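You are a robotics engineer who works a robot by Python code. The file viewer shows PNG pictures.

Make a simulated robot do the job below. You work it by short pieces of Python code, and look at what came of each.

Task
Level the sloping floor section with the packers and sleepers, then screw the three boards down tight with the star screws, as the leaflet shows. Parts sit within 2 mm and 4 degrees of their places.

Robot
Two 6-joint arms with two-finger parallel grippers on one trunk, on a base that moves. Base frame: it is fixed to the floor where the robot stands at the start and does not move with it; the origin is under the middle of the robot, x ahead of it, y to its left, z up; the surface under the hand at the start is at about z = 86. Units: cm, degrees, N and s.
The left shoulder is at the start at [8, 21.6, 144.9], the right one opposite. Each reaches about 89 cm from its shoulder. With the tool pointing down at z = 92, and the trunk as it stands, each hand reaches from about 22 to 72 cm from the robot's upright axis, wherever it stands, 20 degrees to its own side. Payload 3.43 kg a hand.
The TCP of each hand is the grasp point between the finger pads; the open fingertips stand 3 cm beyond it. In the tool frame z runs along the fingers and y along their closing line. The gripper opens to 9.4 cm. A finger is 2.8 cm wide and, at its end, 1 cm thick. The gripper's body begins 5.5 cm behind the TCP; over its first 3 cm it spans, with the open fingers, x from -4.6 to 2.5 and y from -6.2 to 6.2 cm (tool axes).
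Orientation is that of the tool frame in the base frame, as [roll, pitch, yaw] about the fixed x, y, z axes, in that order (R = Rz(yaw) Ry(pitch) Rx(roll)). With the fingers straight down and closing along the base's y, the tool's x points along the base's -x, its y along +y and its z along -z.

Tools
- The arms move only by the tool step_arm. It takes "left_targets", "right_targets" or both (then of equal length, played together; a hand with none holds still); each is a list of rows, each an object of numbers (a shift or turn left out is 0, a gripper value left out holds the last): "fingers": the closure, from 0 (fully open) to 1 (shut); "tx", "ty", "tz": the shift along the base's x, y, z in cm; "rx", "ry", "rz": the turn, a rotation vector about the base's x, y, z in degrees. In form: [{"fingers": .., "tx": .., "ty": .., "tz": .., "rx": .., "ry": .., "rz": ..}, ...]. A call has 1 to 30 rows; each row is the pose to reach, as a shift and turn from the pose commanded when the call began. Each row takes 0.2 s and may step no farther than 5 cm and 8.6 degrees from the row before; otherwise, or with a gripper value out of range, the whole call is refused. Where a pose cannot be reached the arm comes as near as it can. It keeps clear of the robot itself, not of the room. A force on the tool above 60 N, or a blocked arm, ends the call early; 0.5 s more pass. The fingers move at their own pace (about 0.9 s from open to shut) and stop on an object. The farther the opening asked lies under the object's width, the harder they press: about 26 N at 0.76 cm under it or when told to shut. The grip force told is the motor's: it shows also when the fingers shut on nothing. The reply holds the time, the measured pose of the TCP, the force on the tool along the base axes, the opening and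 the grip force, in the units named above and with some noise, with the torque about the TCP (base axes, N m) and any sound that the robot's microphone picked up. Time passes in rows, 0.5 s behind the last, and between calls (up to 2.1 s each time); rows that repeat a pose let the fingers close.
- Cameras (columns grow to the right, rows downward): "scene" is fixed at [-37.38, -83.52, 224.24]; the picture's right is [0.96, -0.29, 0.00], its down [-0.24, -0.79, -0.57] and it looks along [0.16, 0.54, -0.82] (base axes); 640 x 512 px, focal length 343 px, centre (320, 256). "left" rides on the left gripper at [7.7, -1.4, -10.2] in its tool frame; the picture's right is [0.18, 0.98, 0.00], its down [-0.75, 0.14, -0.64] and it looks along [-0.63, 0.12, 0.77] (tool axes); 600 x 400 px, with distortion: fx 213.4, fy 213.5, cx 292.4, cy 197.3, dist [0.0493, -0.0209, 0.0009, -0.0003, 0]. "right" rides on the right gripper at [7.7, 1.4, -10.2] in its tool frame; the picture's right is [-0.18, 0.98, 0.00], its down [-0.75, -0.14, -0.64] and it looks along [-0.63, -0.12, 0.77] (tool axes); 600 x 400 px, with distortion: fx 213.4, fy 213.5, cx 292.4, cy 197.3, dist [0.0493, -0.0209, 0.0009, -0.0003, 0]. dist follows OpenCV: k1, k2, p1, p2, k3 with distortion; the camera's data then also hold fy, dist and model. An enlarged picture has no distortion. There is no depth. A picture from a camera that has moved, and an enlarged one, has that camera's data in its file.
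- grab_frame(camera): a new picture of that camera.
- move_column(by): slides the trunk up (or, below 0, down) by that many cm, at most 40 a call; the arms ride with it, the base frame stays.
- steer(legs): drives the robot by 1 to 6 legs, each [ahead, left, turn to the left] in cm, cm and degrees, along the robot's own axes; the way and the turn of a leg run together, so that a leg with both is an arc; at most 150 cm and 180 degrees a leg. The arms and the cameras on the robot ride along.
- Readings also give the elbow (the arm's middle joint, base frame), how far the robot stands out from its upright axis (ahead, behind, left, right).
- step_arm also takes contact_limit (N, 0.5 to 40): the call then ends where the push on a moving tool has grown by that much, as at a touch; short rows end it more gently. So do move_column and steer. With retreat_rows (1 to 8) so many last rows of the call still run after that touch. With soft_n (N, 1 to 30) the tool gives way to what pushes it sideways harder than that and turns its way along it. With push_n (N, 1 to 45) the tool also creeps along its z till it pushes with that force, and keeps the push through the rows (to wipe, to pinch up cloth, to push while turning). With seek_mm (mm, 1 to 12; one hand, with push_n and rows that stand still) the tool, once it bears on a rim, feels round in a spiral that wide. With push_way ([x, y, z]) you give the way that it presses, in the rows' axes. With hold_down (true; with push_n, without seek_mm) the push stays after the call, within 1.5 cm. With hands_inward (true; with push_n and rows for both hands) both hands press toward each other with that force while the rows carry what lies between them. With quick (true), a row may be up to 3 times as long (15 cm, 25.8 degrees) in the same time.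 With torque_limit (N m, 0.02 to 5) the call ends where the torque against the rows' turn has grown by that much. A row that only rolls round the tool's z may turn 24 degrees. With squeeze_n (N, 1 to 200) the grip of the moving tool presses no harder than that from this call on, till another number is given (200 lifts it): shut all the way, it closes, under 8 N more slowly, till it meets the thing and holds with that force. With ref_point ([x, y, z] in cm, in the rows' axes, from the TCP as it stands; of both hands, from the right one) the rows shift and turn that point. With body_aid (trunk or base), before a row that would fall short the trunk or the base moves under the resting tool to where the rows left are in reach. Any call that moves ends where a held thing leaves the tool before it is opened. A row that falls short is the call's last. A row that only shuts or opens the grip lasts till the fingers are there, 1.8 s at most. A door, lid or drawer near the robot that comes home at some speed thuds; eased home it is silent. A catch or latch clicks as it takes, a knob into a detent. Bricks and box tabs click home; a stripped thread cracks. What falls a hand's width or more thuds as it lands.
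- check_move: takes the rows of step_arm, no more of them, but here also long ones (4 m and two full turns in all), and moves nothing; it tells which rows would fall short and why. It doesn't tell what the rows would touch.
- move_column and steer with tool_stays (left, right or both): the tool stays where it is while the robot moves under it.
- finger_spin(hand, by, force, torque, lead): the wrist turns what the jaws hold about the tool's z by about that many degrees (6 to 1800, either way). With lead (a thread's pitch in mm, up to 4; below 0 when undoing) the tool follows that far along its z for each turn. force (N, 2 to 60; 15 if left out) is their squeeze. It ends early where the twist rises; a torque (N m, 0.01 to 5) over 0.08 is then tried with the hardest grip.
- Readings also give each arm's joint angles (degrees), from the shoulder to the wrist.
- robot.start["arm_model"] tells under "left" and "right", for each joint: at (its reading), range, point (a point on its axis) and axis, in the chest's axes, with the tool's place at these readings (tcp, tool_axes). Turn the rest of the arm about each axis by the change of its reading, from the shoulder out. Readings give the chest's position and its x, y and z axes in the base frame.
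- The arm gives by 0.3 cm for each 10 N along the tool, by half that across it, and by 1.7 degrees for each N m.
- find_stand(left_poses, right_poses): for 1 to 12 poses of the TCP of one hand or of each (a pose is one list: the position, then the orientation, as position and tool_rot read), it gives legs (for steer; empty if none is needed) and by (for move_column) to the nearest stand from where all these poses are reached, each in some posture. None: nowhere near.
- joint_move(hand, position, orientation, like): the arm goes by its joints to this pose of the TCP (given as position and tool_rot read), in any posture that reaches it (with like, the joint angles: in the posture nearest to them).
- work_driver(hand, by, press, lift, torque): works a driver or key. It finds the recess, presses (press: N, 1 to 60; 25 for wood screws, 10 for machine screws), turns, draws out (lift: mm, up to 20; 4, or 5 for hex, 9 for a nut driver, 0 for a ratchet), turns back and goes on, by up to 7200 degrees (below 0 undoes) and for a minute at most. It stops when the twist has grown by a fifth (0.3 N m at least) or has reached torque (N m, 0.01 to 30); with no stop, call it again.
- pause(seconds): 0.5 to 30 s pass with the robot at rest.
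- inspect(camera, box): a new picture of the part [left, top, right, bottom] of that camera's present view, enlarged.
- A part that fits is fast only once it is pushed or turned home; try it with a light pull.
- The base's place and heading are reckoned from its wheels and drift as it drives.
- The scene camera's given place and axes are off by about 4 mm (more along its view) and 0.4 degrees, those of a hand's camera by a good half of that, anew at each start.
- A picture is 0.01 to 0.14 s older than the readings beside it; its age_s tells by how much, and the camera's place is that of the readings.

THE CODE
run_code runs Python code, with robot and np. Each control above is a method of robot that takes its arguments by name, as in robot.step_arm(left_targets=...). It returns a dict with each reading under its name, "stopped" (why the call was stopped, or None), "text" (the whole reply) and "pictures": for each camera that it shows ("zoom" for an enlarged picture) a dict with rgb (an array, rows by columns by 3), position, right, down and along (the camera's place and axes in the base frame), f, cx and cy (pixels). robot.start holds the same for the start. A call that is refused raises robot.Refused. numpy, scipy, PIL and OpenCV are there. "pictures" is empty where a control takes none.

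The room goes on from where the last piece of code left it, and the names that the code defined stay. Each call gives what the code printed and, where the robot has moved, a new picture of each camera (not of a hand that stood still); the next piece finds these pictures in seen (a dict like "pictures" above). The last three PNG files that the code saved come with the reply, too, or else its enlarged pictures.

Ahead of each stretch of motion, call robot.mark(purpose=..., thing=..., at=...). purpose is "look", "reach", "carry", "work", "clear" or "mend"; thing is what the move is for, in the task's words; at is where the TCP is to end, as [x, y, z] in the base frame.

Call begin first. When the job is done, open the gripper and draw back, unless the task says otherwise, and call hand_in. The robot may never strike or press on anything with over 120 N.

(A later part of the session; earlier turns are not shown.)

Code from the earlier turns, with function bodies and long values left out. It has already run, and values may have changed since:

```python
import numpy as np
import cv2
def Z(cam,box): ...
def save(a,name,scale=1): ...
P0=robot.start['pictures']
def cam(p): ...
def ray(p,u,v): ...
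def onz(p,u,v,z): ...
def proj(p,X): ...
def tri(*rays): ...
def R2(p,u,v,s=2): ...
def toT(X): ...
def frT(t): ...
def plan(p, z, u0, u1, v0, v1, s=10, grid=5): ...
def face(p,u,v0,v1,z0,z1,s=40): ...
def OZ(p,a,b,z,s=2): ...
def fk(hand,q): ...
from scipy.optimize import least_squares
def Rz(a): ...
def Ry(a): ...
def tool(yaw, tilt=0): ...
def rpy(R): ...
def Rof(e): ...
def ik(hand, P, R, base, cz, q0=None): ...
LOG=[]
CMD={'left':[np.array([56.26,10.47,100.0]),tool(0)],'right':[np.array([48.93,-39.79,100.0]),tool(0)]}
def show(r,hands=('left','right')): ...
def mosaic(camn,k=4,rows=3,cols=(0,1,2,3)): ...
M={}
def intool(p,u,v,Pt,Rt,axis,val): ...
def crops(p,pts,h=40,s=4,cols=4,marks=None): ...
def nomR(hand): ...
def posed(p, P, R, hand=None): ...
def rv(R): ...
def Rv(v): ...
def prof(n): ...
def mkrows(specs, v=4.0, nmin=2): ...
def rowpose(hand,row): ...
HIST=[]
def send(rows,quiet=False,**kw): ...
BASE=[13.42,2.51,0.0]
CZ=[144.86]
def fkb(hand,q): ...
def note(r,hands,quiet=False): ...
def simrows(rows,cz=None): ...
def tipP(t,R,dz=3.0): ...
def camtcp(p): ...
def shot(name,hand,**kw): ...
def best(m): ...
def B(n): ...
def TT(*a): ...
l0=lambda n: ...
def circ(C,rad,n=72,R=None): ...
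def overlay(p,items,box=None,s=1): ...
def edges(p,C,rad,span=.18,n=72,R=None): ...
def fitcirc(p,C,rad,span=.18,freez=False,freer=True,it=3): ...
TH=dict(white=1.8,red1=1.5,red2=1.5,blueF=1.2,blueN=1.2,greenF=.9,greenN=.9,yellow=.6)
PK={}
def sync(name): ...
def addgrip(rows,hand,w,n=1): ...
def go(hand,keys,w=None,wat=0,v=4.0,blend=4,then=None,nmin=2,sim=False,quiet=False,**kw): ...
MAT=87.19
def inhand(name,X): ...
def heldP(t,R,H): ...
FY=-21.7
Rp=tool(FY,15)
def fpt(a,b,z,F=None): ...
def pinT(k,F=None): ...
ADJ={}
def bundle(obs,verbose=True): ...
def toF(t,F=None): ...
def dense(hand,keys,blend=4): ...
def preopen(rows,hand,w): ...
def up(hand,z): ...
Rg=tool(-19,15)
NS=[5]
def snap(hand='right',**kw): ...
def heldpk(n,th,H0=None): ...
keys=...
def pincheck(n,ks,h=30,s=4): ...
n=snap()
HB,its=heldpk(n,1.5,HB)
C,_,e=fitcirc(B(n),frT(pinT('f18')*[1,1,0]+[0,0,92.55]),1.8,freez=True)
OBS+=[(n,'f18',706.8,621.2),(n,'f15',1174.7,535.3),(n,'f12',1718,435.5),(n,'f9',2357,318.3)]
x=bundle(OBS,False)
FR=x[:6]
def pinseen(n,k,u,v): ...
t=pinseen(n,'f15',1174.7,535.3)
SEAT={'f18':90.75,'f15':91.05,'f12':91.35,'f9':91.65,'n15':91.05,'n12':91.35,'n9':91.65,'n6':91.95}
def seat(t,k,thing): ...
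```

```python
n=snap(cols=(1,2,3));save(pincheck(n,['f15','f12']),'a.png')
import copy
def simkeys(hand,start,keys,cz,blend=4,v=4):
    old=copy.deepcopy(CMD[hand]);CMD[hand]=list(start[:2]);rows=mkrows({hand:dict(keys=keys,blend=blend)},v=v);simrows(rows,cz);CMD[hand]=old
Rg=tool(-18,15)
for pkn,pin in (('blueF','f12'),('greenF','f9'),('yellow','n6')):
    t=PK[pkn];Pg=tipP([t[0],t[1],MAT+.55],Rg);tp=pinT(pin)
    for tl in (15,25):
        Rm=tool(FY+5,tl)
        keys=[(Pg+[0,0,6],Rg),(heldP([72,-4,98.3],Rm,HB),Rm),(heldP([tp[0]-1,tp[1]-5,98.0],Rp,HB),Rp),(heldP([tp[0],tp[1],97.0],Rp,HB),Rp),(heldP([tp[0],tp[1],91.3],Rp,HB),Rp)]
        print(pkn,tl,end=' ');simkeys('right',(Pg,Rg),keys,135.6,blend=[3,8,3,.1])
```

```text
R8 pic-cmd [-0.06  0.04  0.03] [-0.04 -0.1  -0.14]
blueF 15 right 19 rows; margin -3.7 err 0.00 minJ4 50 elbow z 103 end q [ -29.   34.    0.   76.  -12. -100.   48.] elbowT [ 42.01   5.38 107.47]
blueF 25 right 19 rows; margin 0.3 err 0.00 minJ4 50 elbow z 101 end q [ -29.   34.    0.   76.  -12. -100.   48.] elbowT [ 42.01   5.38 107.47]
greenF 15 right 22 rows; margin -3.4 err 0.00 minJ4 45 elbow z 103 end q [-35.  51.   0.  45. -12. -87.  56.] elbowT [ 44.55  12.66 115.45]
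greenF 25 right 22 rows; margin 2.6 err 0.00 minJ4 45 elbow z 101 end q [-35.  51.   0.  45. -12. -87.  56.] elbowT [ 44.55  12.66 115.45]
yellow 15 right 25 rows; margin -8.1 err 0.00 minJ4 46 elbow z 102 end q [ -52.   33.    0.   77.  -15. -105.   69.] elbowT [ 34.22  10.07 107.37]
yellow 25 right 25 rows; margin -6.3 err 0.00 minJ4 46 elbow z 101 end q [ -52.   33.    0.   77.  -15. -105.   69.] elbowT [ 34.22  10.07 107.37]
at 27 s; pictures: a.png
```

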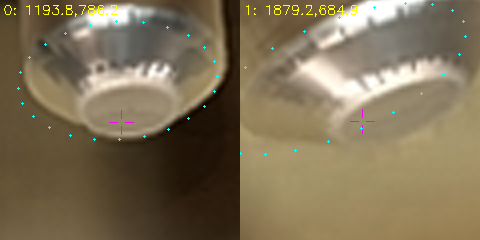

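```python
for pkn,pin in (('blueF','f12'),('greenF','f9'),('yellow','n6')):
    t=PK[pkn];Pg=tipP([t[0],t[1],MAT+.55],Rg);tp=pinT(pin)
    for tl in (15,20):
        Rm=tool(FY+3,tl)
        keys=[(Pg+[0,0,6],Rg),(heldP([72,-4,98.3],Rm,HB),Rm),(heldP([tp[0]-1 if pin[0]=='f' else 58,tp[1]-5,98.0],Rm,HB),Rm),(heldP([tp[0],tp[1],97.0],Rp,HB),Rp),(heldP([tp[0],tp[1],91.3],Rp,HB),Rp)]
        print(pkn,tl,end=' ');simkeys('right',(Pg,Rg),keys,139,blend=[3,8,3,.1])
    print(ik('right',Pg,Rg,BASE,139)[0])
# leaflet's right edge
pa=B('R4');pb=B('R7')
save(M['R7']['rgb'][500:1128,400:1400],'a.png')
```

```text
blueF 15 right 19 rows; margin 1.9 err 0.00 minJ4 43 elbow z 105 end q [-29.  32.   0.  72. -12. -95.  49.] elbowT [ 41.64   4.99 110.43]
blueF 20 right 19 rows; margin 6.4 err 0.00 minJ4 43 elbow z 105 end q [-29.  32.   0.  72. -12. -95.  49.] elbowT [ 41.64   4.99 110.43]
[ 14.47  46.16   0.    39.38  -0.96 -70.58   3.72]
greenF 15 right 22 rows; margin 2.1 err 0.00 minJ4 37 elbow z 105 end q [-35.  51.   0.  37. -13. -80.  58.] elbowT [ 44.75  12.93 119.35]
greenF 20 right 22 rows; margin 6.5 err 0.00 minJ4 37 elbow z 105 end q [-35.  51.   0.  37. -13. -80.  58.] elbowT [ 44.75  12.93 119.35]
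[ 20.99  46.03   0.    39.62   0.83 -70.69  -3.17]
yellow 15 right 25 rows; margin 0.2 err 0.00 minJ4 37 elbow z 105 end q [ -52.   32.    0.   72.  -15. -100.   70.] elbowT [ 34.03   9.55 110.33]
yellow 20 right 25 rows; margin 4.1 err 0.00 minJ4 37 elbow z 104 end q [ -52.   32.    0.   72.  -15. -100.   70.] elbowT [ 34.03   9.55 110.33]
[ 28.95  49.68   0.    32.53   3.05 -67.52 -11.76]
at 27 s; pictures: a.png
```

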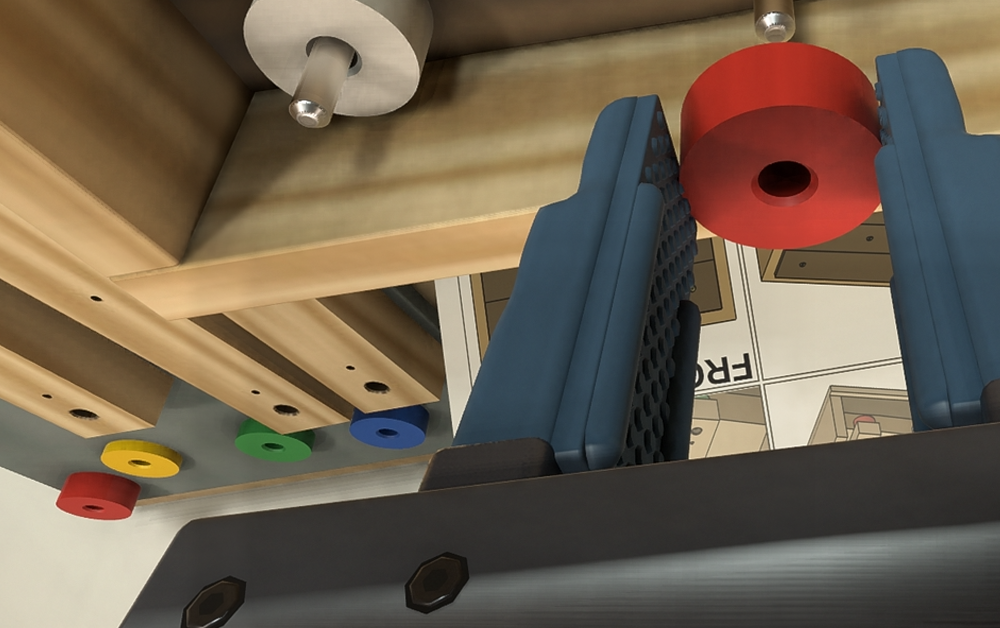

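```python
def plane(p,a,b):
    o,d1=ray(p,*a);_,d2=ray(p,*b);nn=np.cross(d1,d2);return o,nn/np.linalg.norm(nn)
def online(p,uv,pl):
    o,d=ray(p,*uv);return o+d*((pl[0]-o)@pl[1])/(d@pl[1])
pl=plane(B('R4'),(1137,752),(1155,898))
print([toT(online(B('R7'),uv,pl)) for uv in ((834,780),(855,940))])
print([toT(online(B('L2'),uv,pl)) for uv in ((305,773),(321,1000))])
print('top corner',toT(online(P0['scene'],(567,223),pl)))
```

```text
[array([78.69,  3.54, 90.57]), array([81.97,  3.21, 95.06])]
[array([80.6 ,  3.41, 94.03]), array([ 90.82,   2.39, 107.79])]
top corner [ 90.1    3.1  115.37]
at 27 s; pictures: none, as the robot has not moved
```

```python
def column(by,**kw):
    r=robot.move_column(by=by,**kw);LOG.append(r)
    CZ[0]+=by
    if 'tool_stays' not in kw:
        for h in CMD: CMD[h][0]=CMD[h][0]+[0,0,by]
    note(r,['right']);return r
t=PK['blueF'];Pg=tipP([t[0],t[1]-.05,MAT+.55],Rg)
keys=[(up('right',101.6),CMD['right'][1],.6),(tipP([71,-3,98.6],Rp),Rp),(tipP([84,-8,97.5],Rg),Rg),(Pg+[0,0,8],Rg)]
rows=mkrows({'right':dict(keys=keys,blend=[1.8,7,4],w=4.6,wat=.4)});preopen(rows,'right',4.3);simrows(rows)
robot.mark(purpose='reach',thing='blue packer',at=Pg.tolist())
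r=send(rows)
r=column(-6);print(r['text'])
```

```text
right 17 rows; margin 11.6 err 0.00 minJ4 45 elbow z 110 end q [ 15.  45.   0.  45.  -1. -75.   4.] elbowT [ 54.47  -9.79 121.94]
right cmdT [91.5  -7.87 98.64] meas-cmd [ 0.04 -0.05 -0.15] [0.25 0.13 0.05] fk-cmd [ 0.06 -0.03 -0.08] [0.19 0.12 0.2 ] 
   F [-0.6, 0.2, 0.1] M [-0.02, -0.03, 0.02] w 4.59 gf 0.1 q [14.6, 45.5, 0.0, 44.4, -0.7, -75.1, 3.3]
t 31.7 stopped None chest [13.32, 2.39, 144.98] []
right cmdT [91.5  -7.87 92.64] meas-cmd [ 0.01 -0.08 -0.06] [0.21 0.04 0.15] fk-cmd [ 0.12 -0.01  0.1 ] [0.23 0.   0.3 ] 
   F [-0.1, 0.1, -0.1] M [-0.02, -0.04, 0.0] w 4.59 gf 0.0 q [14.6, 45.5, 0.0, 44.7, -0.6, -75.3, 3.2]
t 33.0 stopped None chest [13.33, 2.5, 138.88] []
clock: 33.0
left_position: [48.76, 43.09, 97.96]
left_tool_rot: [-180.0, 30.2, 160.1]
left_ft_force: [-0.5, 0.0, 0.0]
left_ft_torque: [-0.02, 0.02, 0.01]
left_grip_width: 9.39
left_grip_force: 0.1
left_joint angles: [51.9, -6.4, 0.0, 127.8, 30.2, -108.4, -58.8]
left_elbow: [21.14, 23.66, 102.44]
right_position: [84.6, -35.84, 92.58]
right_tool_rot: [179.8, 14.9, 162.1]
right_ft_force: [-0.1, 0.1, -0.1]
right_ft_torque: [-0.02, -0.04, 0.0]
right_grip_width: 4.59
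right_grip_force: 0.0
right_joint angles: [14.6, 45.5, 0.0, 44.7, -0.6, -75.3, 3.2]
right_elbow: [48.98, -26.11, 115.84]
trunk travel left (down, up): [-72.0, 12.0]
robot x, y, heading: [13.32, 2.47, -0.1]
stands out: [74.5, 37.6, 50.1, 43.2]
chest position: [13.33, 2.5, 138.88]
chest axes: [[1.0, -0.0004, -0.0002], [0.0004, 1.0, -0.0001], [0.0002, 0.0001, 1.0]]
at 33 s; pictures: scene, right, left
```

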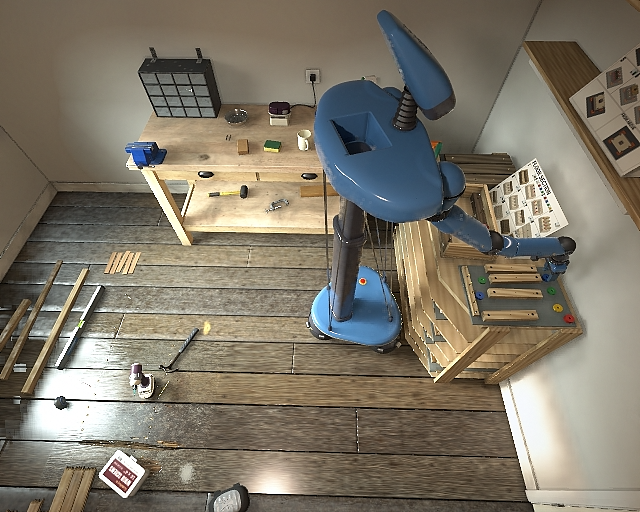

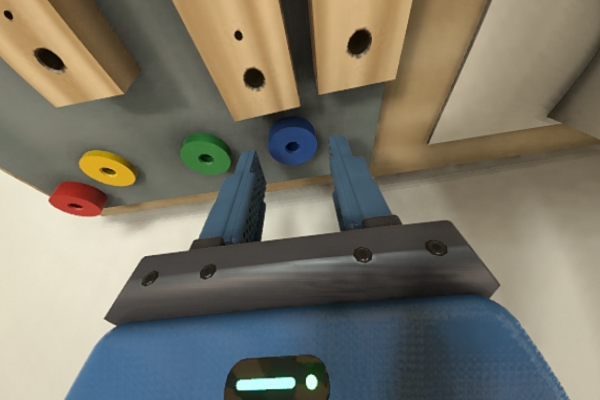

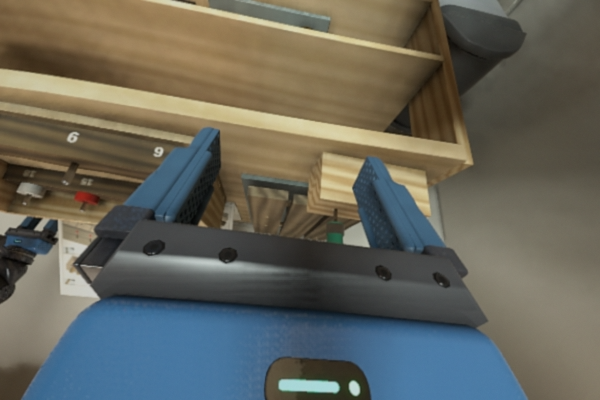

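```python
n=snap();p=B(n);its=[]
for k in ('blueF','greenF','yellow','red2'):
    C,_,e=fitcirc(p,frT(PK[k]),1.8,freer=False);C2,_,e=fitcirc(p,C,1.8,freez=True);print(k,toT(C),PK[k],'mat',C2[2]-TH[k]);its.append(circ(C,1.8,24))
    PK[k]=toT(C) if k=='blueF' else (toT(C)+PK[k])/2
save(overlay(p,its,s=.6),'a.png')
t=PK['blueF'];Pg=tipP([t[0],t[1],MAT+.55],Rg)
r=go('right',[(Pg,Rg)],v=1.2,then=2.4)
```

```text
R9 pic-cmd [0.1  0.06 0.03] [0.2  0.04 0.19]
blueF [92.27 -7.9  88.39] [92.28 -7.82 88.39] mat 87.18133728650498
greenF [ 92.26 -14.71  88.09] [ 92.27 -14.64  88.09] mat 87.17765557974681
yellow [ 92.16 -23.06  87.79] [ 92.19 -23.09  87.79] mat 87.18758211726147
red2 [ 94.66 -28.26  88.69] [ 94.68 -28.26  88.69] mat 87.13621101514521
right cmdT [91.49 -7.9  90.64] meas-cmd [-0.09 -0.02 -0.07] [-0.4   0.34 -0.33] fk-cmd [ 0.04  0.13 -0.11] [-0.24  0.32 -0.26] 
   F [0.3, -0.5, 0.0] M [-0.05, 0.01, 0.02] w 3.45 gf 25.5 q [14.3, 46.4, 0.0, 39.0, -1.4, -70.7, 4.2]
t 35.0 stopped None chest [13.33, 2.49, 138.88] []
at 35 s; pictures: scene, right, a.png
```

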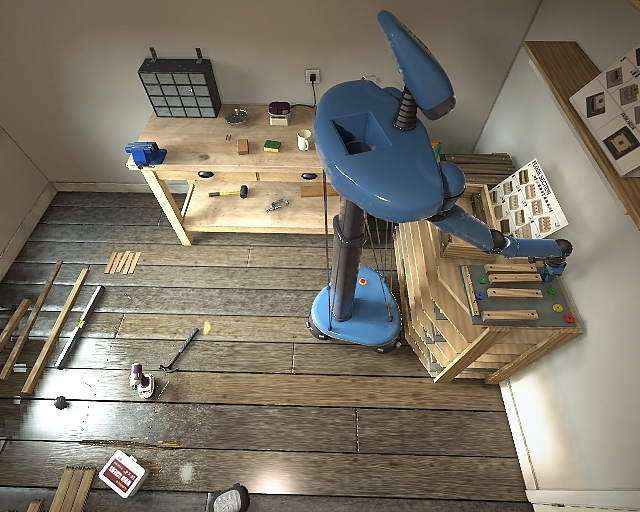

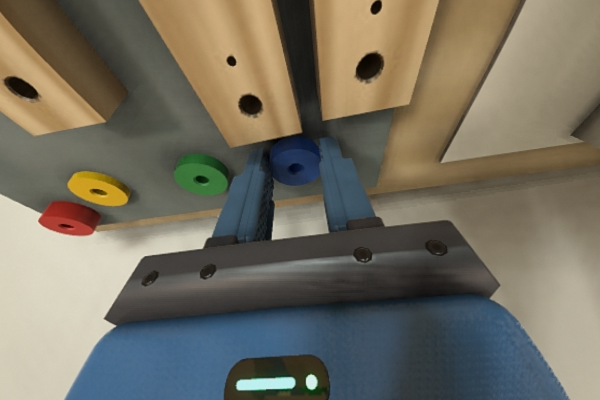

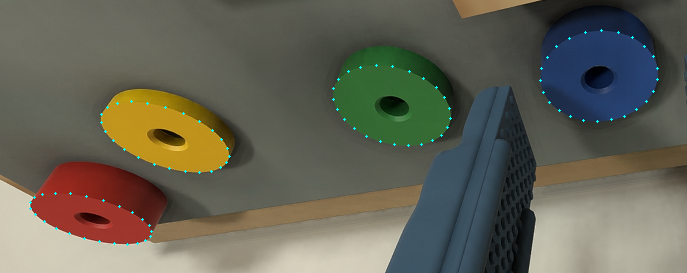

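```python
def carrypk(th,pin,thing,via=None):
    global HB
    n=snap(cols=(1,2));HB,its=heldpk(n,th);save(overlay(B(n),its),'a.png')
    tp=pinT(pin);Rm=tool(FY+3,20);P=CMD['right'][0];tt=toT(P)
    keys=[(P+[0,0,7],CMD['right'][1],.7)]+(via or [(heldP([72,-5,98.3],Rm,HB),Rm),(heldP([tp[0]-1,tp[1]-5,98.0],Rm,HB),Rm)])+[(heldP([tp[0],tp[1],97.0],Rp,HB),Rp)]
    rows=mkrows({'right':dict(keys=keys,blend=[3.5]+[7]*(len(keys)-3)+[2.5])});simrows(rows)
    ck=robot.check_move(**rows)['text'];print(ck)
    if 'every row' not in ck: return
    robot.mark(purpose='carry',thing=thing,at=keys[-1][0].tolist())
    return send(rows)
r=carrypk(1.2,'f12','blue packer')
```

```text
R10 pic-cmd [-0.02  0.11 -0.2 ] [-0.27  0.3  -0.39]
held top [92.2  -7.81 88.33] e 0.006 H [0.15 0.04 3.46]
right 18 rows; margin 6.4 err 0.00 minJ4 42 elbow z 104 end q [ -29.   35.    0.   78.  -12. -103.   47.] elbowT [ 42.39   5.75 111.17]
every row is in reach
right cmdT [ 68.66  27.79 100.38] meas-cmd [-0.05 -0.11  0.07] [ 0.21 -0.51  0.1 ] fk-cmd [ 0.07 -0.05  0.09] [ 0.23 -0.48  0.16] 
   F [0.3, -0.2, 0.4] M [0.0, 0.03, 0.04] w 3.45 gf 26.0 q [-28.8, 34.4, 0.0, 78.9, -11.8, -102.8, 46.7]
t 39.1 stopped None chest [13.3, 2.51, 138.88] []
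at 39 s; pictures: scene, right, a.png
```

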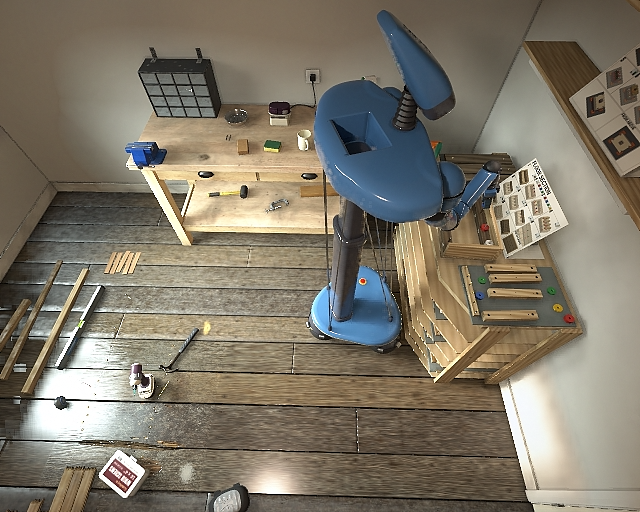

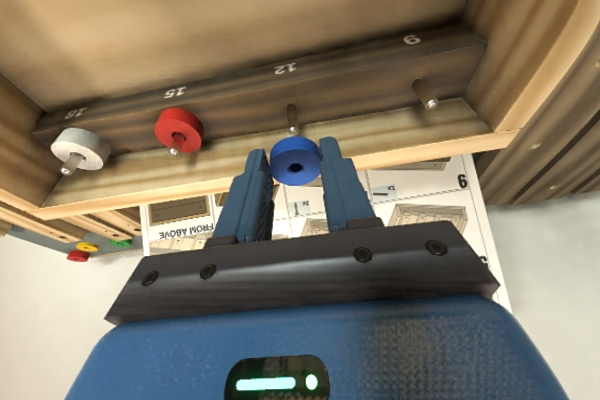

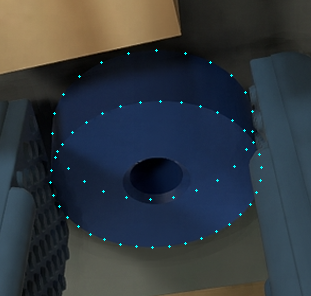

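```python
n=snap(cols=(0,1,2,3));HB,its=heldpk(n,1.2,HB)
save(np.hstack([pincheck(n,['f18','f15','f12','f9'],h=36),cv2.resize(overlay(B(n),its),(288,288))]),'a.png')
```

```text
R11 pic-cmd [-0.12 -0.01  0.03] [ 0.19 -0.49  0.02]
held top [69.33 27.75 98.39] e 0.007 H [0.23 0.03 3.32]
at 39 s; pictures: a.png
```

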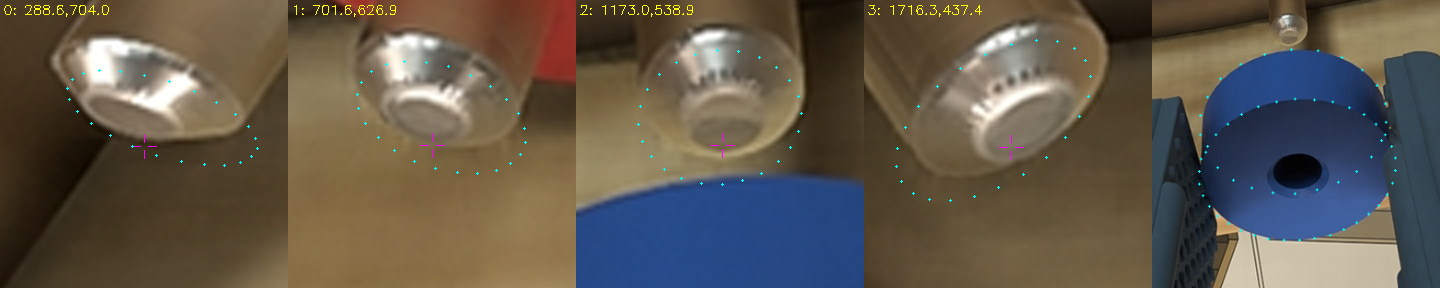

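```python
def addobs(n,d):
    global FR,OBS
    OBS+=[(n,k,u,v) for k,(u,v) in d.items()]
    x=bundle(OBS,False);FR=x[:6];print('FR',FR,'mount',x[6:12]);p,P,R=ADJ[n]
    print('pose adj',P-best(M[n])[0],rv(R@best(M[n])[1].T))
    return p,P,R
def relseat(n,d,k,th,H):
    # the pin and the packer, both as the same adjusted picture shows them
    global HB
    p,P,R=addobs(n,d);q=proj(B(n),best(M[n])[0]+best(M[n])[1]@H+[0,0,th])[0]
    top=onz(p,*q,(P+R@H)[2]+th);HB=R.T@(top-[0,0,th]-P);CMD['right']=[P.copy(),R.copy()]
    t=toT(onz(p,*d[k],FR[5]));print('pin',t,pinT(k),'packer',toT(top));return t
t=relseat(n,dict(f18=(285.3,697),f15=(700.9,620.6),f12=(1173.7,533.7),f9=(1720,432)),'f12',1.2,np.array([.19,.03,3.39]))
r=seat(t,'f12','blue packer')
```

```text
FR [59.69 23.35 -3.38 18.87 10.01 94.68] mount [-0.04 -0.03 -0.    0.09 -0.02  0.1 ]
pose adj [ 0.03 -0.    0.  ] [-0.02  0.    0.03]
pin [69.41 27.78 94.68] [69.4  27.79 94.68] packer [69.51 27.71 98.34]
CMD reset right
t 41.2 stopped stopped in row 8 (right hand): the force on the tool changed by as much as was asked; the commanded pose now lies on the row's line, as far along as the tool got chest [13.43, 2.49, 138.78] ["stopped in row 8 (right hand): the force on the tool changed by as much as was asked; the commanded pose now lies on the row's line, as far along as the tool got"]
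F [-0.9, -0.4, 0.7] packer bottom [69.47 27.83 94.33] expected 91.35
at 41 s; pictures: scene, right
```

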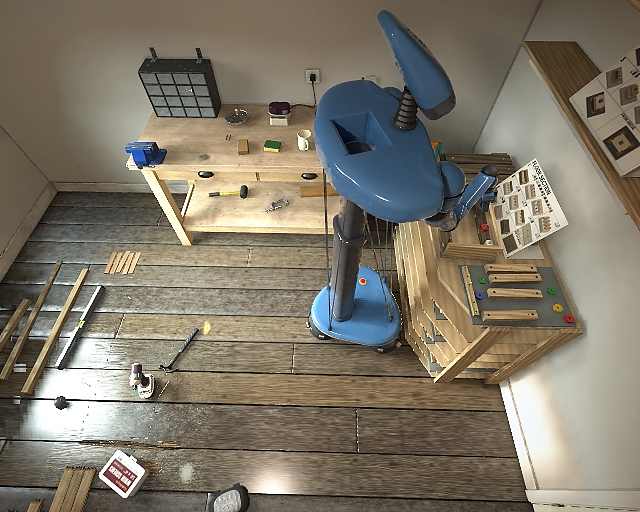

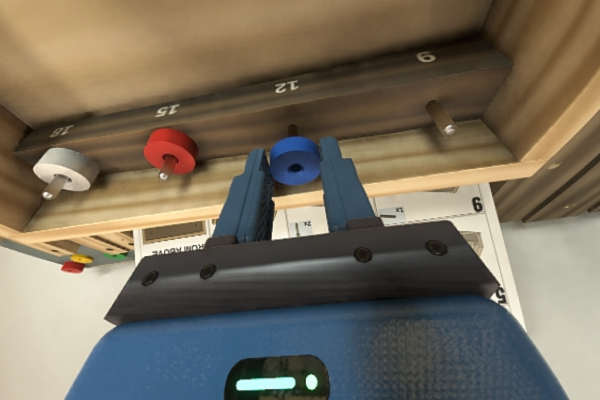

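```python
n=snap(cols=(0,1,2,3));H2,its=heldpk(n,1.2,HB)
its.append(circ(frT(pinT('f12'))-[0,0,3.3],.4,16))
save(np.hstack([pincheck(n,['f18','f15','f9'],h=36),cv2.resize(overlay(B(n),its),(288,288))]),'a.png');print(LOG[-1]['right_ft_torque'])
```

```text
R12 pic-cmd [-0.03 -0.05  0.05] [ 0.11 -0.06 -0.08]
held top [69.89 27.75 95.15] e 0.013 H [-0.18 -0.03  3.98]
[0.03, 0.03, 0.0]
at 41 s; pictures: a.png
```

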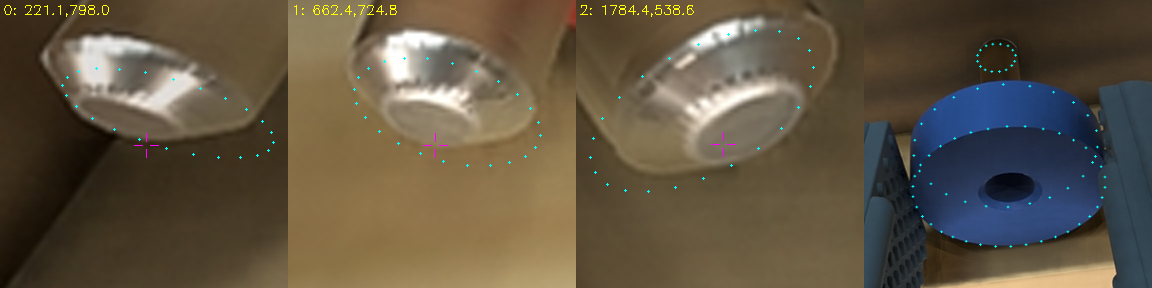

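```python
def fitpk(n,th,C0,it=3,span=.3):
    p=B(n);P,R=best(M[n]);ax=R[:,1];x=np.r_[C0,0.];o=cam(p)[0]
    for k in range(it):
        Rk=Rv(ax*x[3]);q,w=edges(p,x[:3],1.8,span if k==0 else .12,R=Rk);qb,wb=edges(p,x[:3]-Rk[:,2]*th,1.8,span if k==0 else .12,R=Rk)
        cc=circ([0,0,0],1,72,Rk);side=np.abs(cc@ax)<.9;near=(cc@R[:,0])>.5
        D=np.array([ray(p,*a)[1] for a in q])[side];Db=np.array([ray(p,*a)[1] for a in qb])[near]
        def f(x):
            nn=Rv(ax*x[3])[:,2];out=[]
            for DD,c in ((D,x[:3]),(Db,x[:3]-nn*th)):
                X=o+DD*(((c-o)@nn)/(DD@nn))[:,None];out+=list(np.linalg.norm(X-c,axis=1)-1.8)
            return np.array(out)
        s=least_squares(f,x,loss='cauchy',f_scale=.01);x=s.x
    Rk=Rv(ax*x[3]);bot=x[:3]-Rk[:,2]*th
    print(n,'top',toT(x[:3]),'bottom',toT(bot),'tilt %.1f'%x[3],'H',R.T@(bot-P),'e %.3f'%np.median(np.abs(s.fun)))
    return x,R.T@(bot-P),[circ(x[:3],1.8,36,Rk),circ(bot,1.8,24,Rk)]
ims=[]
for nn in ('R10','R11','R12'):
    P,R=best(M[nn]);x,H,its=fitpk(nn,1.2,P+R@np.array([.19,.03,3.39])+[0,0,1.2]);ims.append(overlay(B(nn),its,[1040,490,1320,780],1.5))
save(np.hstack(ims),'a.png')
```

```text
R10 top [92.19 -7.81 88.34] bottom [92.19 -7.81 87.14] tilt 0.1 H [0.16 0.04 3.45] e 0.005
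R11 top [69.42 27.74 98.3 ] bottom [69.44 27.74 97.1 ] tilt -0.6 H [0.15 0.02 3.43] e 0.007
R12 top [69.43 27.85 95.59] bottom [69.37 27.86 94.39] tilt 2.9 H [0.21 0.04 3.41] e 0.001
at 41 s; pictures: a.png
```

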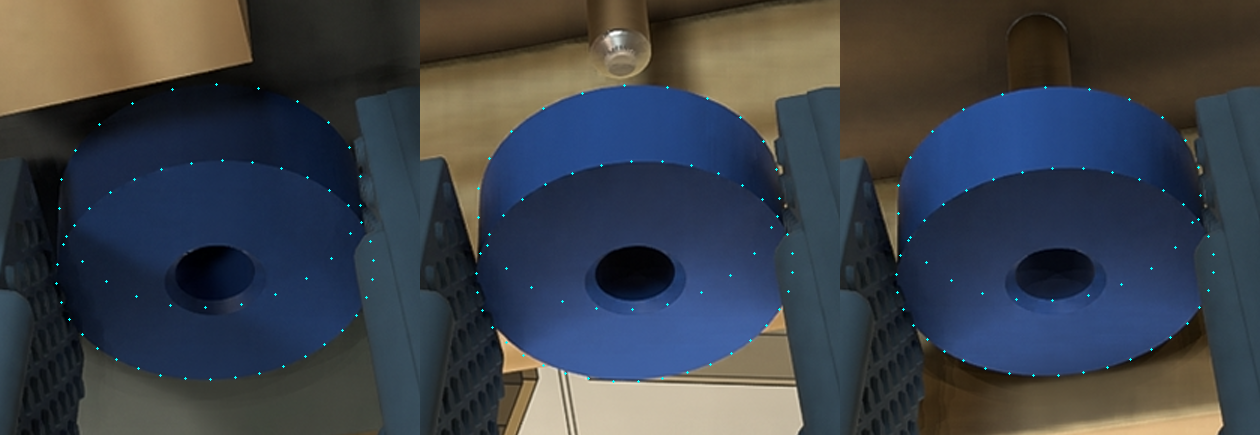

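```python
p,P,R=addobs(n,dict(f18=(217,792.5),f15=(660.7,719.5),f9=(1789.5,533.5)))
HB=np.array([.21,.04,3.41]);bot=toT(P+R@HB);print('bottom',bot,'pin',pinT('f12'))
CMD['right']=[P.copy(),R.copy()]
t=pinT('f12')+[-.03,0,0];Rq=Rv(-2.7*R[:,1])@R
keys=[(heldP([t[0],t[1],94.3],Rq,HB),Rq),(heldP([t[0],t[1],SEAT['f12']-.4],Rq,HB),Rq)]
robot.mark(purpose='carry',thing='blue packer',at=(keys[-1][0]+[0,0,.4]).tolist())
r=go('right',keys,v=.5,blend=.3,contact_limit=8,quiet=True)
print('F',r['right_ft_force'],'packer bottom',toT(CMD['right'][0]+CMD['right'][1]@HB))
```

```text
FR [59.68 23.35 -3.36 18.87 10.01 94.69] mount [-0.05 -0.03 -0.    0.07 -0.04  0.1 ]
pose adj [ 0.03 -0.02 -0.01] [ 0. -0.  0.]
bottom [69.4  27.85 94.38] pin [69.39 27.8  94.69]
t 43.9 stopped None chest [13.31, 2.5, 138.78] []
F [-1.4, -1.2, 7.4] packer bottom [69.36 27.8  90.95]
at 44 s; pictures: scene, right
```

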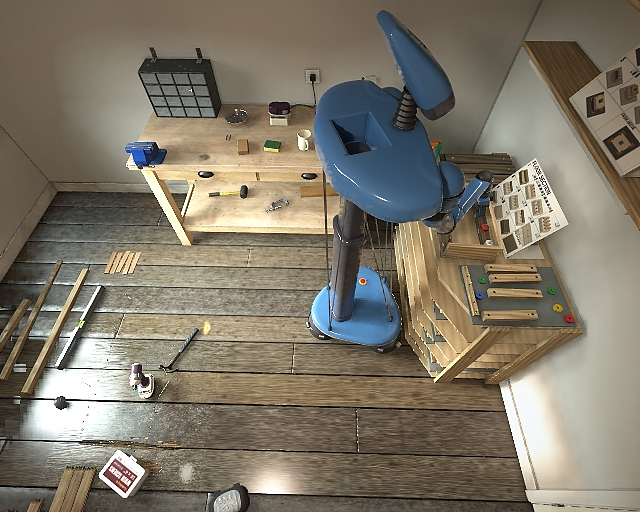

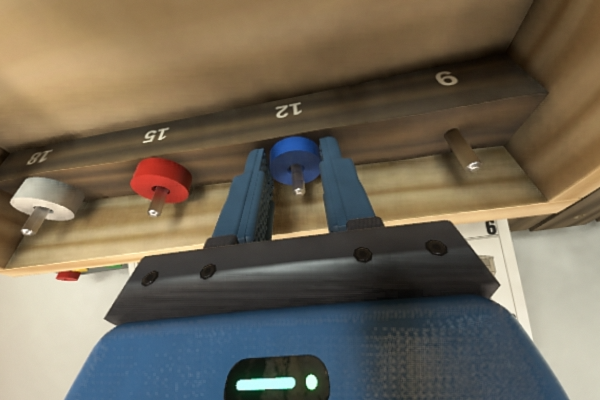

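```python
def fetch(k,thing,h=.52,yaw=-18,via=None,w=4.6,w0=4.3,dt=(0,0)):
    global Rg
    Rg=tool(yaw,15);t=PK[k];Pg=tipP([t[0]+dt[0],t[1]+dt[1],MAT+h],Rg);Rm=tool(FY+3,20)
    keys=[(up('right',101.4),CMD['right'][1],.6)]+(via or [(tipP([71,-3,98.4],Rm),Rm)])+[(Pg+[0,0,6.5],Rg),(Pg,Rg,.45)]
    rows=mkrows({'right':dict(keys=keys,blend=[1.8]+[7]*(len(keys)-3)+[3],w=w,wat=.4)});addgrip(rows,'right',2.4);preopen(rows,'right',w0);simrows(rows)
    ck=robot.check_move(**rows)['text'];print(ck)
    if 'every row' not in ck: return
    robot.mark(purpose='reach',thing=thing,at=Pg.tolist())
    return send(rows)
r=fetch('greenF','green packer')
```

```text
right 24 rows; margin 6.1 err 0.00 minJ4 40 elbow z 104 end q [ 21.  46.   0.  40.   1. -71.  -3.] elbowT [ 54.8  -13.02 116.35]
every row is in reach
right cmdT [ 91.49 -14.68  90.61] meas-cmd [-0.08 -0.04  0.06] [-0.28 -0.23 -0.15] fk-cmd [-0.    0.07  0.17] [-0.23 -0.16 -0.15] 
   F [-0.5, -0.1, 3.3] M [-0.02, 0.03, -0.05] w 2.36 gf 0.0 q [20.9, 45.5, 0.0, 41.1, 0.6, -71.4, -2.9]
t 50.9 stopped None chest [13.26, 2.47, 138.83] []
at 51 s; pictures: scene, right
```

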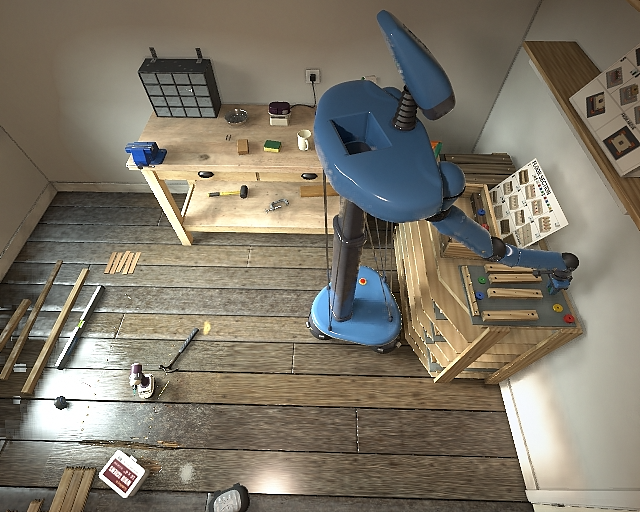

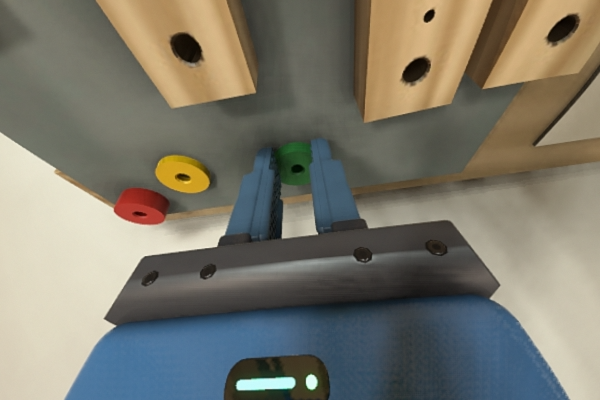

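```python
NS[0]+=1;n='R%d'%NS[0];shot(n,'right');p=B(n);P,R=best(M[n])
print('tip centre',toT(P+3*R[:,2]))
x,H,its=fitpk(n,.9,frT(PK['greenF']))
for k in ('yellow','red2'):
    C,_,e=fitcirc(p,frT(PK[k]),1.8,freez=True);print(k,toT(C),C[2]-TH[k])
its.append(np.array([P+R@np.array([a,b,3]) for a in(-1.4,0,1.4) for b in (-1.4,1.4)]))
save(overlay(p,its,[980,480,1420,820],2.5),'a.png')
```

```text
R13 pic-cmd [-0.19  0.03  0.07] [-0.29 -0.09 -0.4 ]
tip centre [ 92.2  -14.68  87.83]
R13 top [ 91.94 -14.54  88.35] bottom [ 92.02 -14.54  87.46] tilt -5.4 H [0.27 0.14 3.31] e 0.038
yellow [ 92.17 -23.13  87.71] 87.11358806911151
red2 [ 94.71 -28.39  88.59] 87.08589856517784
at 51 s; pictures: a.png
```

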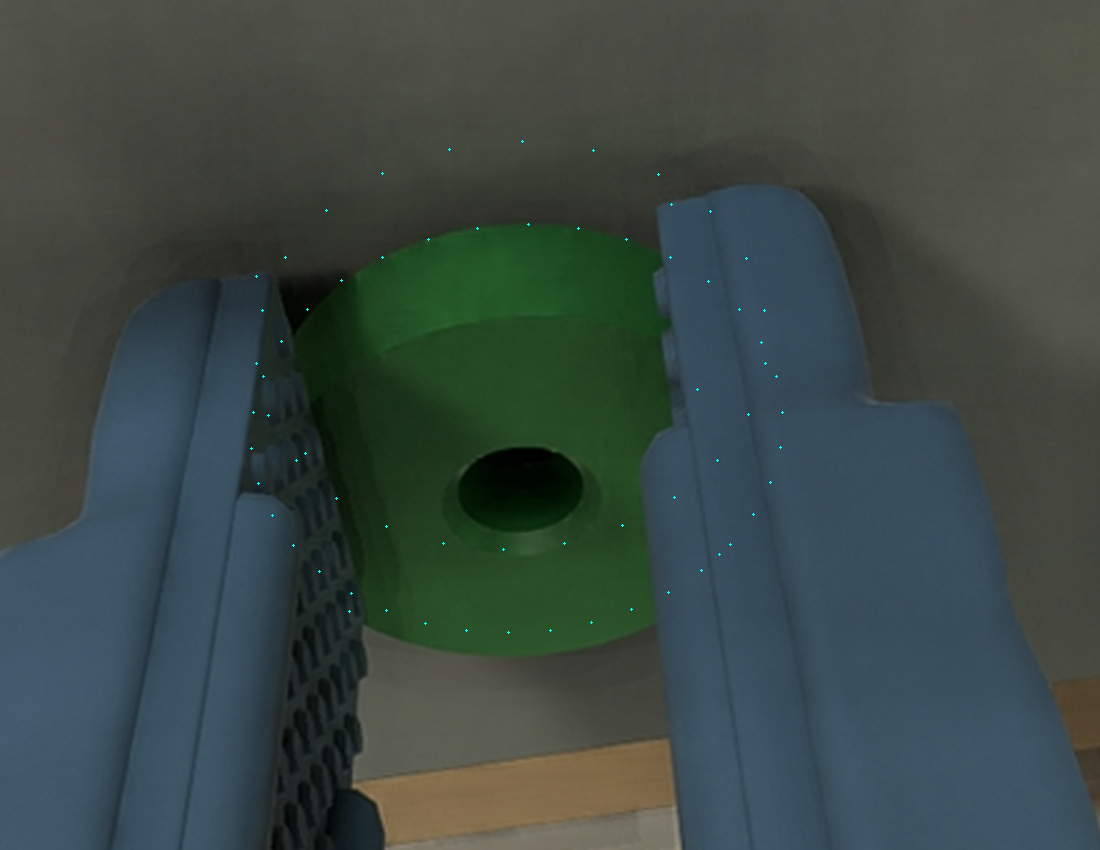

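```python
for mat in (87.1,87.19):
    C=onz(p,1188.4,680,mat+.9);print(toT(C), 'far edge',toT(onz(p,980+515/2.5,480+655/2.5,mat+.9)),'near edge',toT(onz(p,980+530/2.5,480+316/2.5,mat+.9)),'near bottom',toT(onz(p,980+530/2.5,480+223/2.5,mat)))
for a,b in ((657,207),(270,275)):
    print(intool(p,980+a/2.5,480+b/2.5,P,R,0,1.4))
for h in HIST[-12:]: print(h[0],h[3]-h[5],h[7])
```

```text
[ 92.86 -14.64  88.  ] far edge [ 94.64 -14.98  88.  ] near edge [ 91.12 -14.29  88.  ] near bottom [ 91.12 -14.23  87.1 ]
[ 92.76 -14.63  88.09] far edge [ 94.53 -14.97  88.09] near edge [ 91.03 -14.28  88.09] near bottom [ 91.04 -14.23  87.19]
[1.4  1.31 2.98]
[ 1.4  -1.3   2.97]
right [-0.06 -0.06 -0.11] [13.4, 2.46, 144.84]
right [-0.17  0.02 -0.1 ] [13.4, 2.61, 144.79]
right [-0.11 -0.09 -0.14] [13.33, 2.38, 144.98]
right [-0.02 -0.01 -0.02] [13.32, 2.39, 144.98]
right [-0.16  0.02 -0.01] [13.34, 2.4, 144.98]
right [-0.02 -0.03 -0.07] [13.32, 2.39, 144.98]
right [-0.11 -0.08 -0.16] [13.33, 2.5, 138.88]
right [-0.13 -0.15  0.04] [13.33, 2.49, 138.88]
right [-0.12 -0.06 -0.02] [13.3, 2.51, 138.88]
right [ 0.    0.04 -0.14] [13.43, 2.49, 138.78]
right [-0.17  0.02  0.02] [13.31, 2.5, 138.78]
right [-0.08 -0.11 -0.11] [13.26, 2.47, 138.83]
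at 51 s; pictures: none, as the robot has not moved
```

```python
PK['greenF']=np.array([92.8,-14.63,88.05]);Rg=tool(-18,14)
CMD['right']=[P-[0,0,.1],R.copy()]
Pg=tipP([92.8+.3,-14.63,87.3],Rg)
robot.mark(purpose='mend',thing='green packer',at=Pg.tolist())
rows=mkrows({'right':dict(keys=[(Pg+[0,0,.55],Rg),(Pg,Rg)],blend=.2)},v=.35)
rows['right_targets'].insert(0,dict(tz=.15,fingers=1-4.6/9.4));rows['right_targets'].insert(1,dict(tz=.15,fingers=1-4.6/9.4));rows['right_targets'].insert(2,dict(tz=.15))
for rw in rows['right_targets'][3:]: print(rw)
simrows(rows)
r=send(rows,contact_limit=3)
print('tip',toT(CMD['right'][0]+3*CMD['right'][1][:,2]))
```

```text
{'tx': 0.0956, 'ty': -0.0269, 'tz': 0.0139, 'rx': 0.0582, 'ry': 0.1142, 'rz': 0.0215}
{'tx': 0.3277, 'ty': -0.0921, 'tz': 0.0478, 'rx': 0.1994, 'ry': 0.3916, 'rz': 0.0738}
{'tx': 0.6282, 'ty': -0.1764, 'tz': 0.0917, 'rx': 0.3822, 'ry': 0.7505, 'rz': 0.1414}
{'tx': 0.9076, 'ty': -0.2549, 'tz': 0.0551, 'rx': 0.5523, 'ry': 1.0843, 'rz': 0.2042}
{'tx': 0.9294, 'ty': -0.2611, 'tz': -0.2043, 'rx': 0.5655, 'ry': 1.1104, 'rz': 0.2091}
{'tx': 0.9294, 'ty': -0.2611, 'tz': -0.3618, 'rx': 0.5655, 'ry': 1.1104, 'rz': 0.2091}
{'tx': 0.9294, 'ty': -0.2611, 'tz': -0.4144, 'rx': 0.5655, 'ry': 1.1104, 'rz': 0.2091}
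right 10 rows; margin 27.0 err 0.00 minJ4 29 elbow z 116 end q [ 21.  51.   0.  29.   1. -66.  -3.] elbowT [ 56.77 -13.07 119.1 ]
right cmdT [ 92.37 -14.63  90.21] meas-cmd [-0.17 -0.08  0.01] [0.43 0.07 0.2 ] fk-cmd [-0.07 -0.05  0.07] [0.35 0.04 0.19] 
   F [1.0, 0.4, 0.5] M [0.0, 0.0, -0.02] w 4.57 gf 0.1 q [21.1, 51.2, 0.0, 29.3, 1.2, -66.7, -3.6]
t 53.2 stopped None chest [13.31, 2.44, 138.82] []
tip [ 93.1  -14.63  87.3 ]
at 53 s; pictures: scene, right
```

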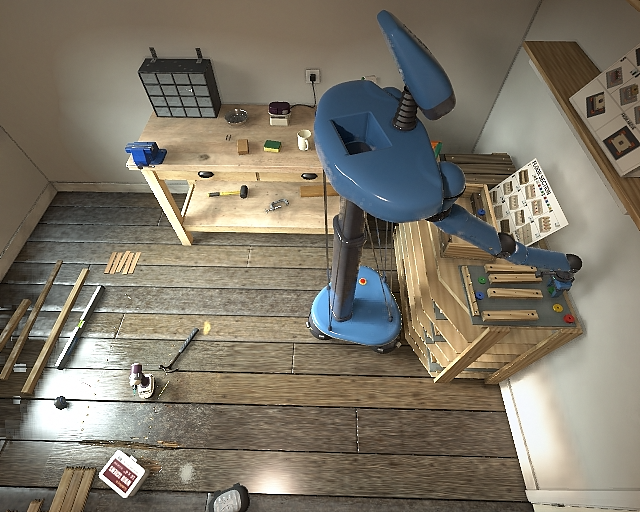

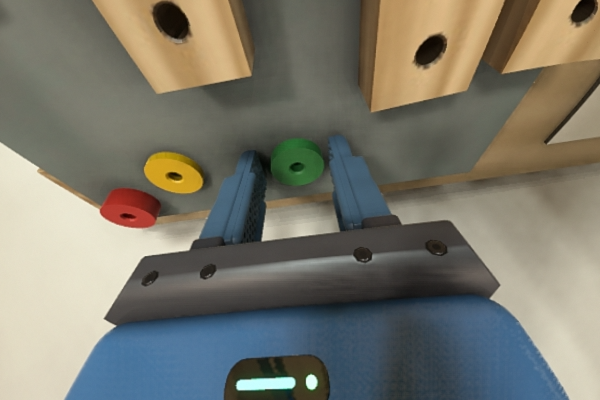

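```python
n=snap(cols=(1,2));x,H,its=fitpk(n,.9,frT(PK['greenF']));P,R=best(M[n]);print('tip',toT(P+3*R[:,2]))
rows={'right_targets':[dict(fingers=1-2.4/9.4)]}
r=send(rows)
save(overlay(B(n),its,[980,480,1420,820],1.5),'a.png')
```

```text
R14 pic-cmd [-0.23 -0.1   0.08] [0.35 0.16 0.09]
R14 top [ 92.89 -14.57  88.11] bottom [ 92.89 -14.57  87.21] tilt -0.0 H [0.13 0.14 3.11] e 0.005
tip [ 92.98 -14.72  87.35]
right cmdT [ 92.27 -14.74  90.27] meas-cmd [-0.02 -0.01 -0.07] [ 0.06 -0.01  0.03] fk-cmd [ 0.06  0.02 -0.05] [0.01 0.05 0.02] 
   F [0.2, -0.2, -0.4] M [-0.03, -0.01, 0.0] w 3.45 gf 25.8 q [21.1, 51.4, 0.0, 28.8, 1.2, -66.5, -3.6]
t 54.0 stopped None chest [13.3, 2.44, 138.82] []
at 54 s; pictures: scene, right, a.png
```

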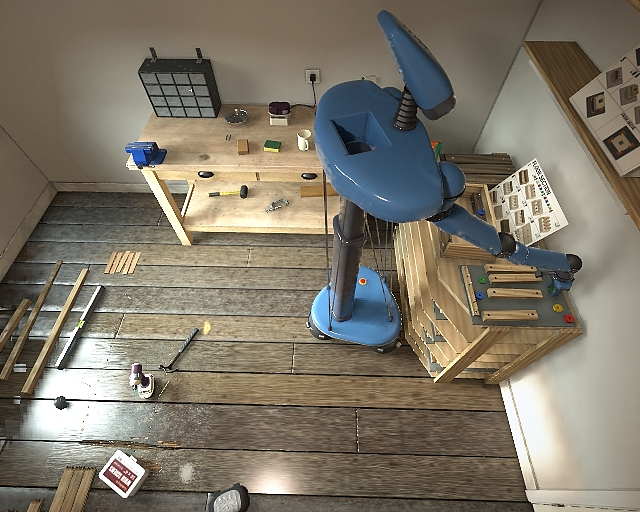

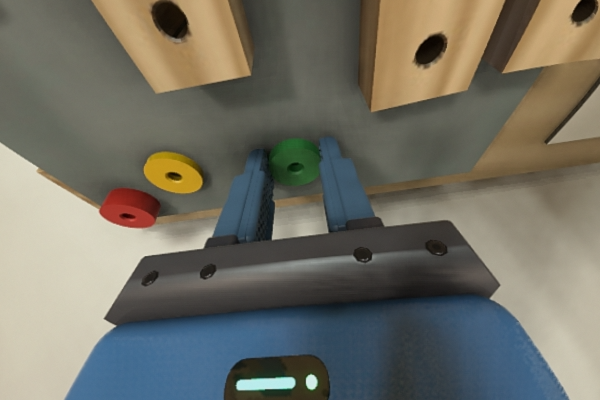

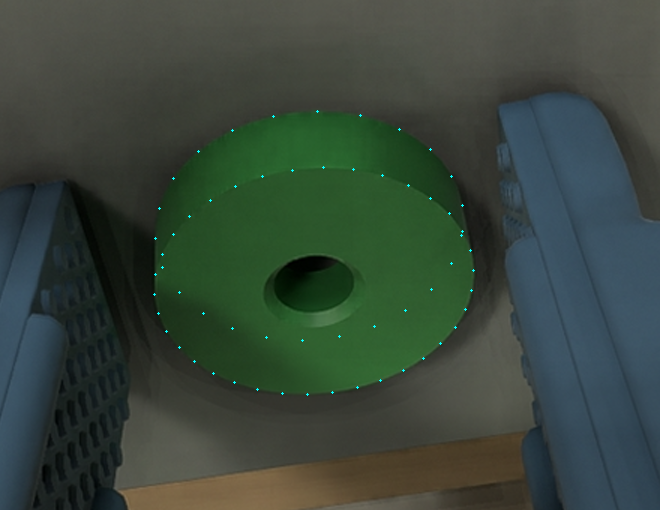

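```python
def carrypk(th,pin,thing,via=None,tilt=15,mid=20):
    global HB,Rp
    n=snap(cols=(1,2));P,R=best(M[n]);C=P+3*R[:,2];C[2]=MAT+th
    C,_,_=fitcirc(B(n),C,1.8,span=.35,freer=False);x,HB,its=fitpk(n,th,C,span=.15);save(overlay(B(n),its),'a.png')
    Rp=tool(FY,tilt+(x[3] if abs(x[3])>1.5 else 0))
    tp=pinT(pin);Rm=tool(FY+3,mid);P=CMD['right'][0]
    keys=[(P+[0,0,7],CMD['right'][1],.7)]+(via(Rm) if via else [(heldP([72,-5,98.3],Rm,HB),Rm),(heldP([tp[0]-1,tp[1]-5,98.0],Rm,HB),Rm)])+[(heldP([tp[0],tp[1],96.9],Rp,HB),Rp)]
    rows=mkrows({'right':dict(keys=keys,blend=[3.5]+[7]*(len(keys)-3)+[2.5])});simrows(rows)
    ck=robot.check_move(**rows)['text'];print(ck)
    if 'every row' not in ck: return
    robot.mark(purpose='carry',thing=thing,at=keys[-1][0].tolist())
    return send(rows)
def hovercheck(th,ks):
    global n,HB
    n=snap();P,R=best(M[n]);x,H,its=fitpk(n,th,P+R@HB+[0,0,th],span=.15);HB=H
    save(np.hstack([pincheck(n,ks,h=36),cv2.resize(overlay(B(n),its),(288,288))]),'a.png')
r=carrypk(.9,'f9','green packer',tilt=14)
```

```text
R15 pic-cmd [-0.07 -0.03  0.01] [-0.02  0.1  -0.07]
R15 top [ 92.85 -14.68  88.1 ] bottom [ 92.85 -14.68  87.2 ] tilt 0.1 H [0.16 0.03 3.08] e 0.005
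right 21 rows; margin 7.3 err 0.00 minJ4 33 elbow z 104 end q [-34.  51.   0.  46. -12. -90.  55.] elbowT [ 44.94  12.79 119.22]
every row is in reach
right cmdT [69.39 37.8  99.93] meas-cmd [ 0.04 -0.01 -0.09] [-0.2  -0.24  0.18] fk-cmd [0.1  0.19 0.02] [-0.22 -0.27  0.19] 
   F [0.1, -0.6, -0.5] M [0.0, 0.02, -0.01] w 3.45 gf 26.1 q [-34.6, 51.9, 0.0, 45.4, -11.9, -89.3, 55.4]
t 58.6 stopped None chest [13.28, 2.45, 138.82] []
at 59 s; pictures: scene, right, a.png
```

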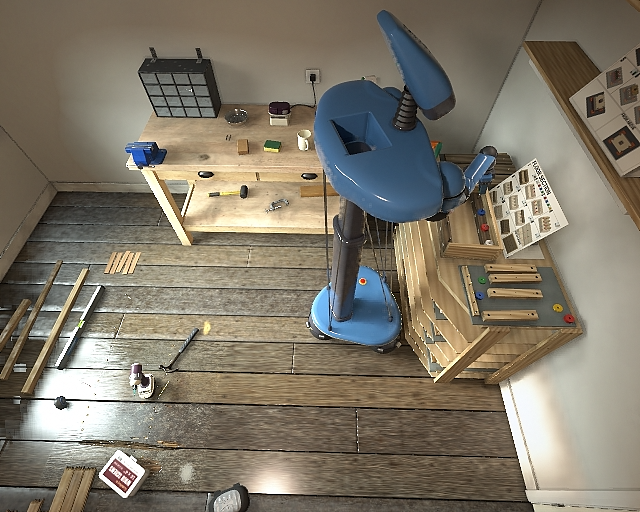

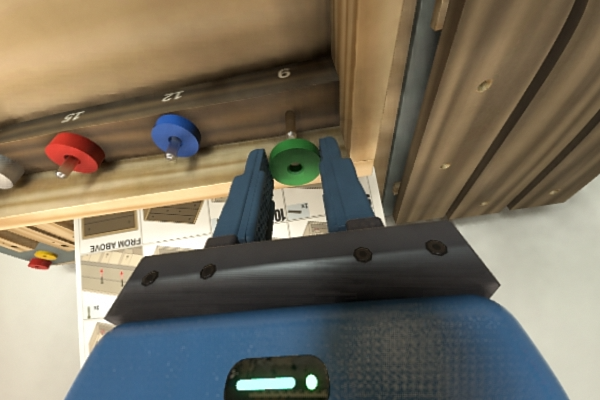

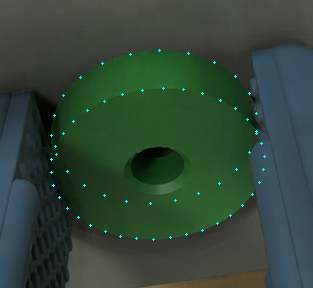

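```python
hovercheck(.9,['f15','f12','f9'])
```

```text
R16 pic-cmd [-0.07  0.17 -0.07] [-0.25 -0.25  0.  ]
R16 top [70.   37.93 97.77] bottom [70.   37.93 96.87] tilt -0.3 H [0.16 0.04 3.08] e 0.006
at 59 s; pictures: a.png
```

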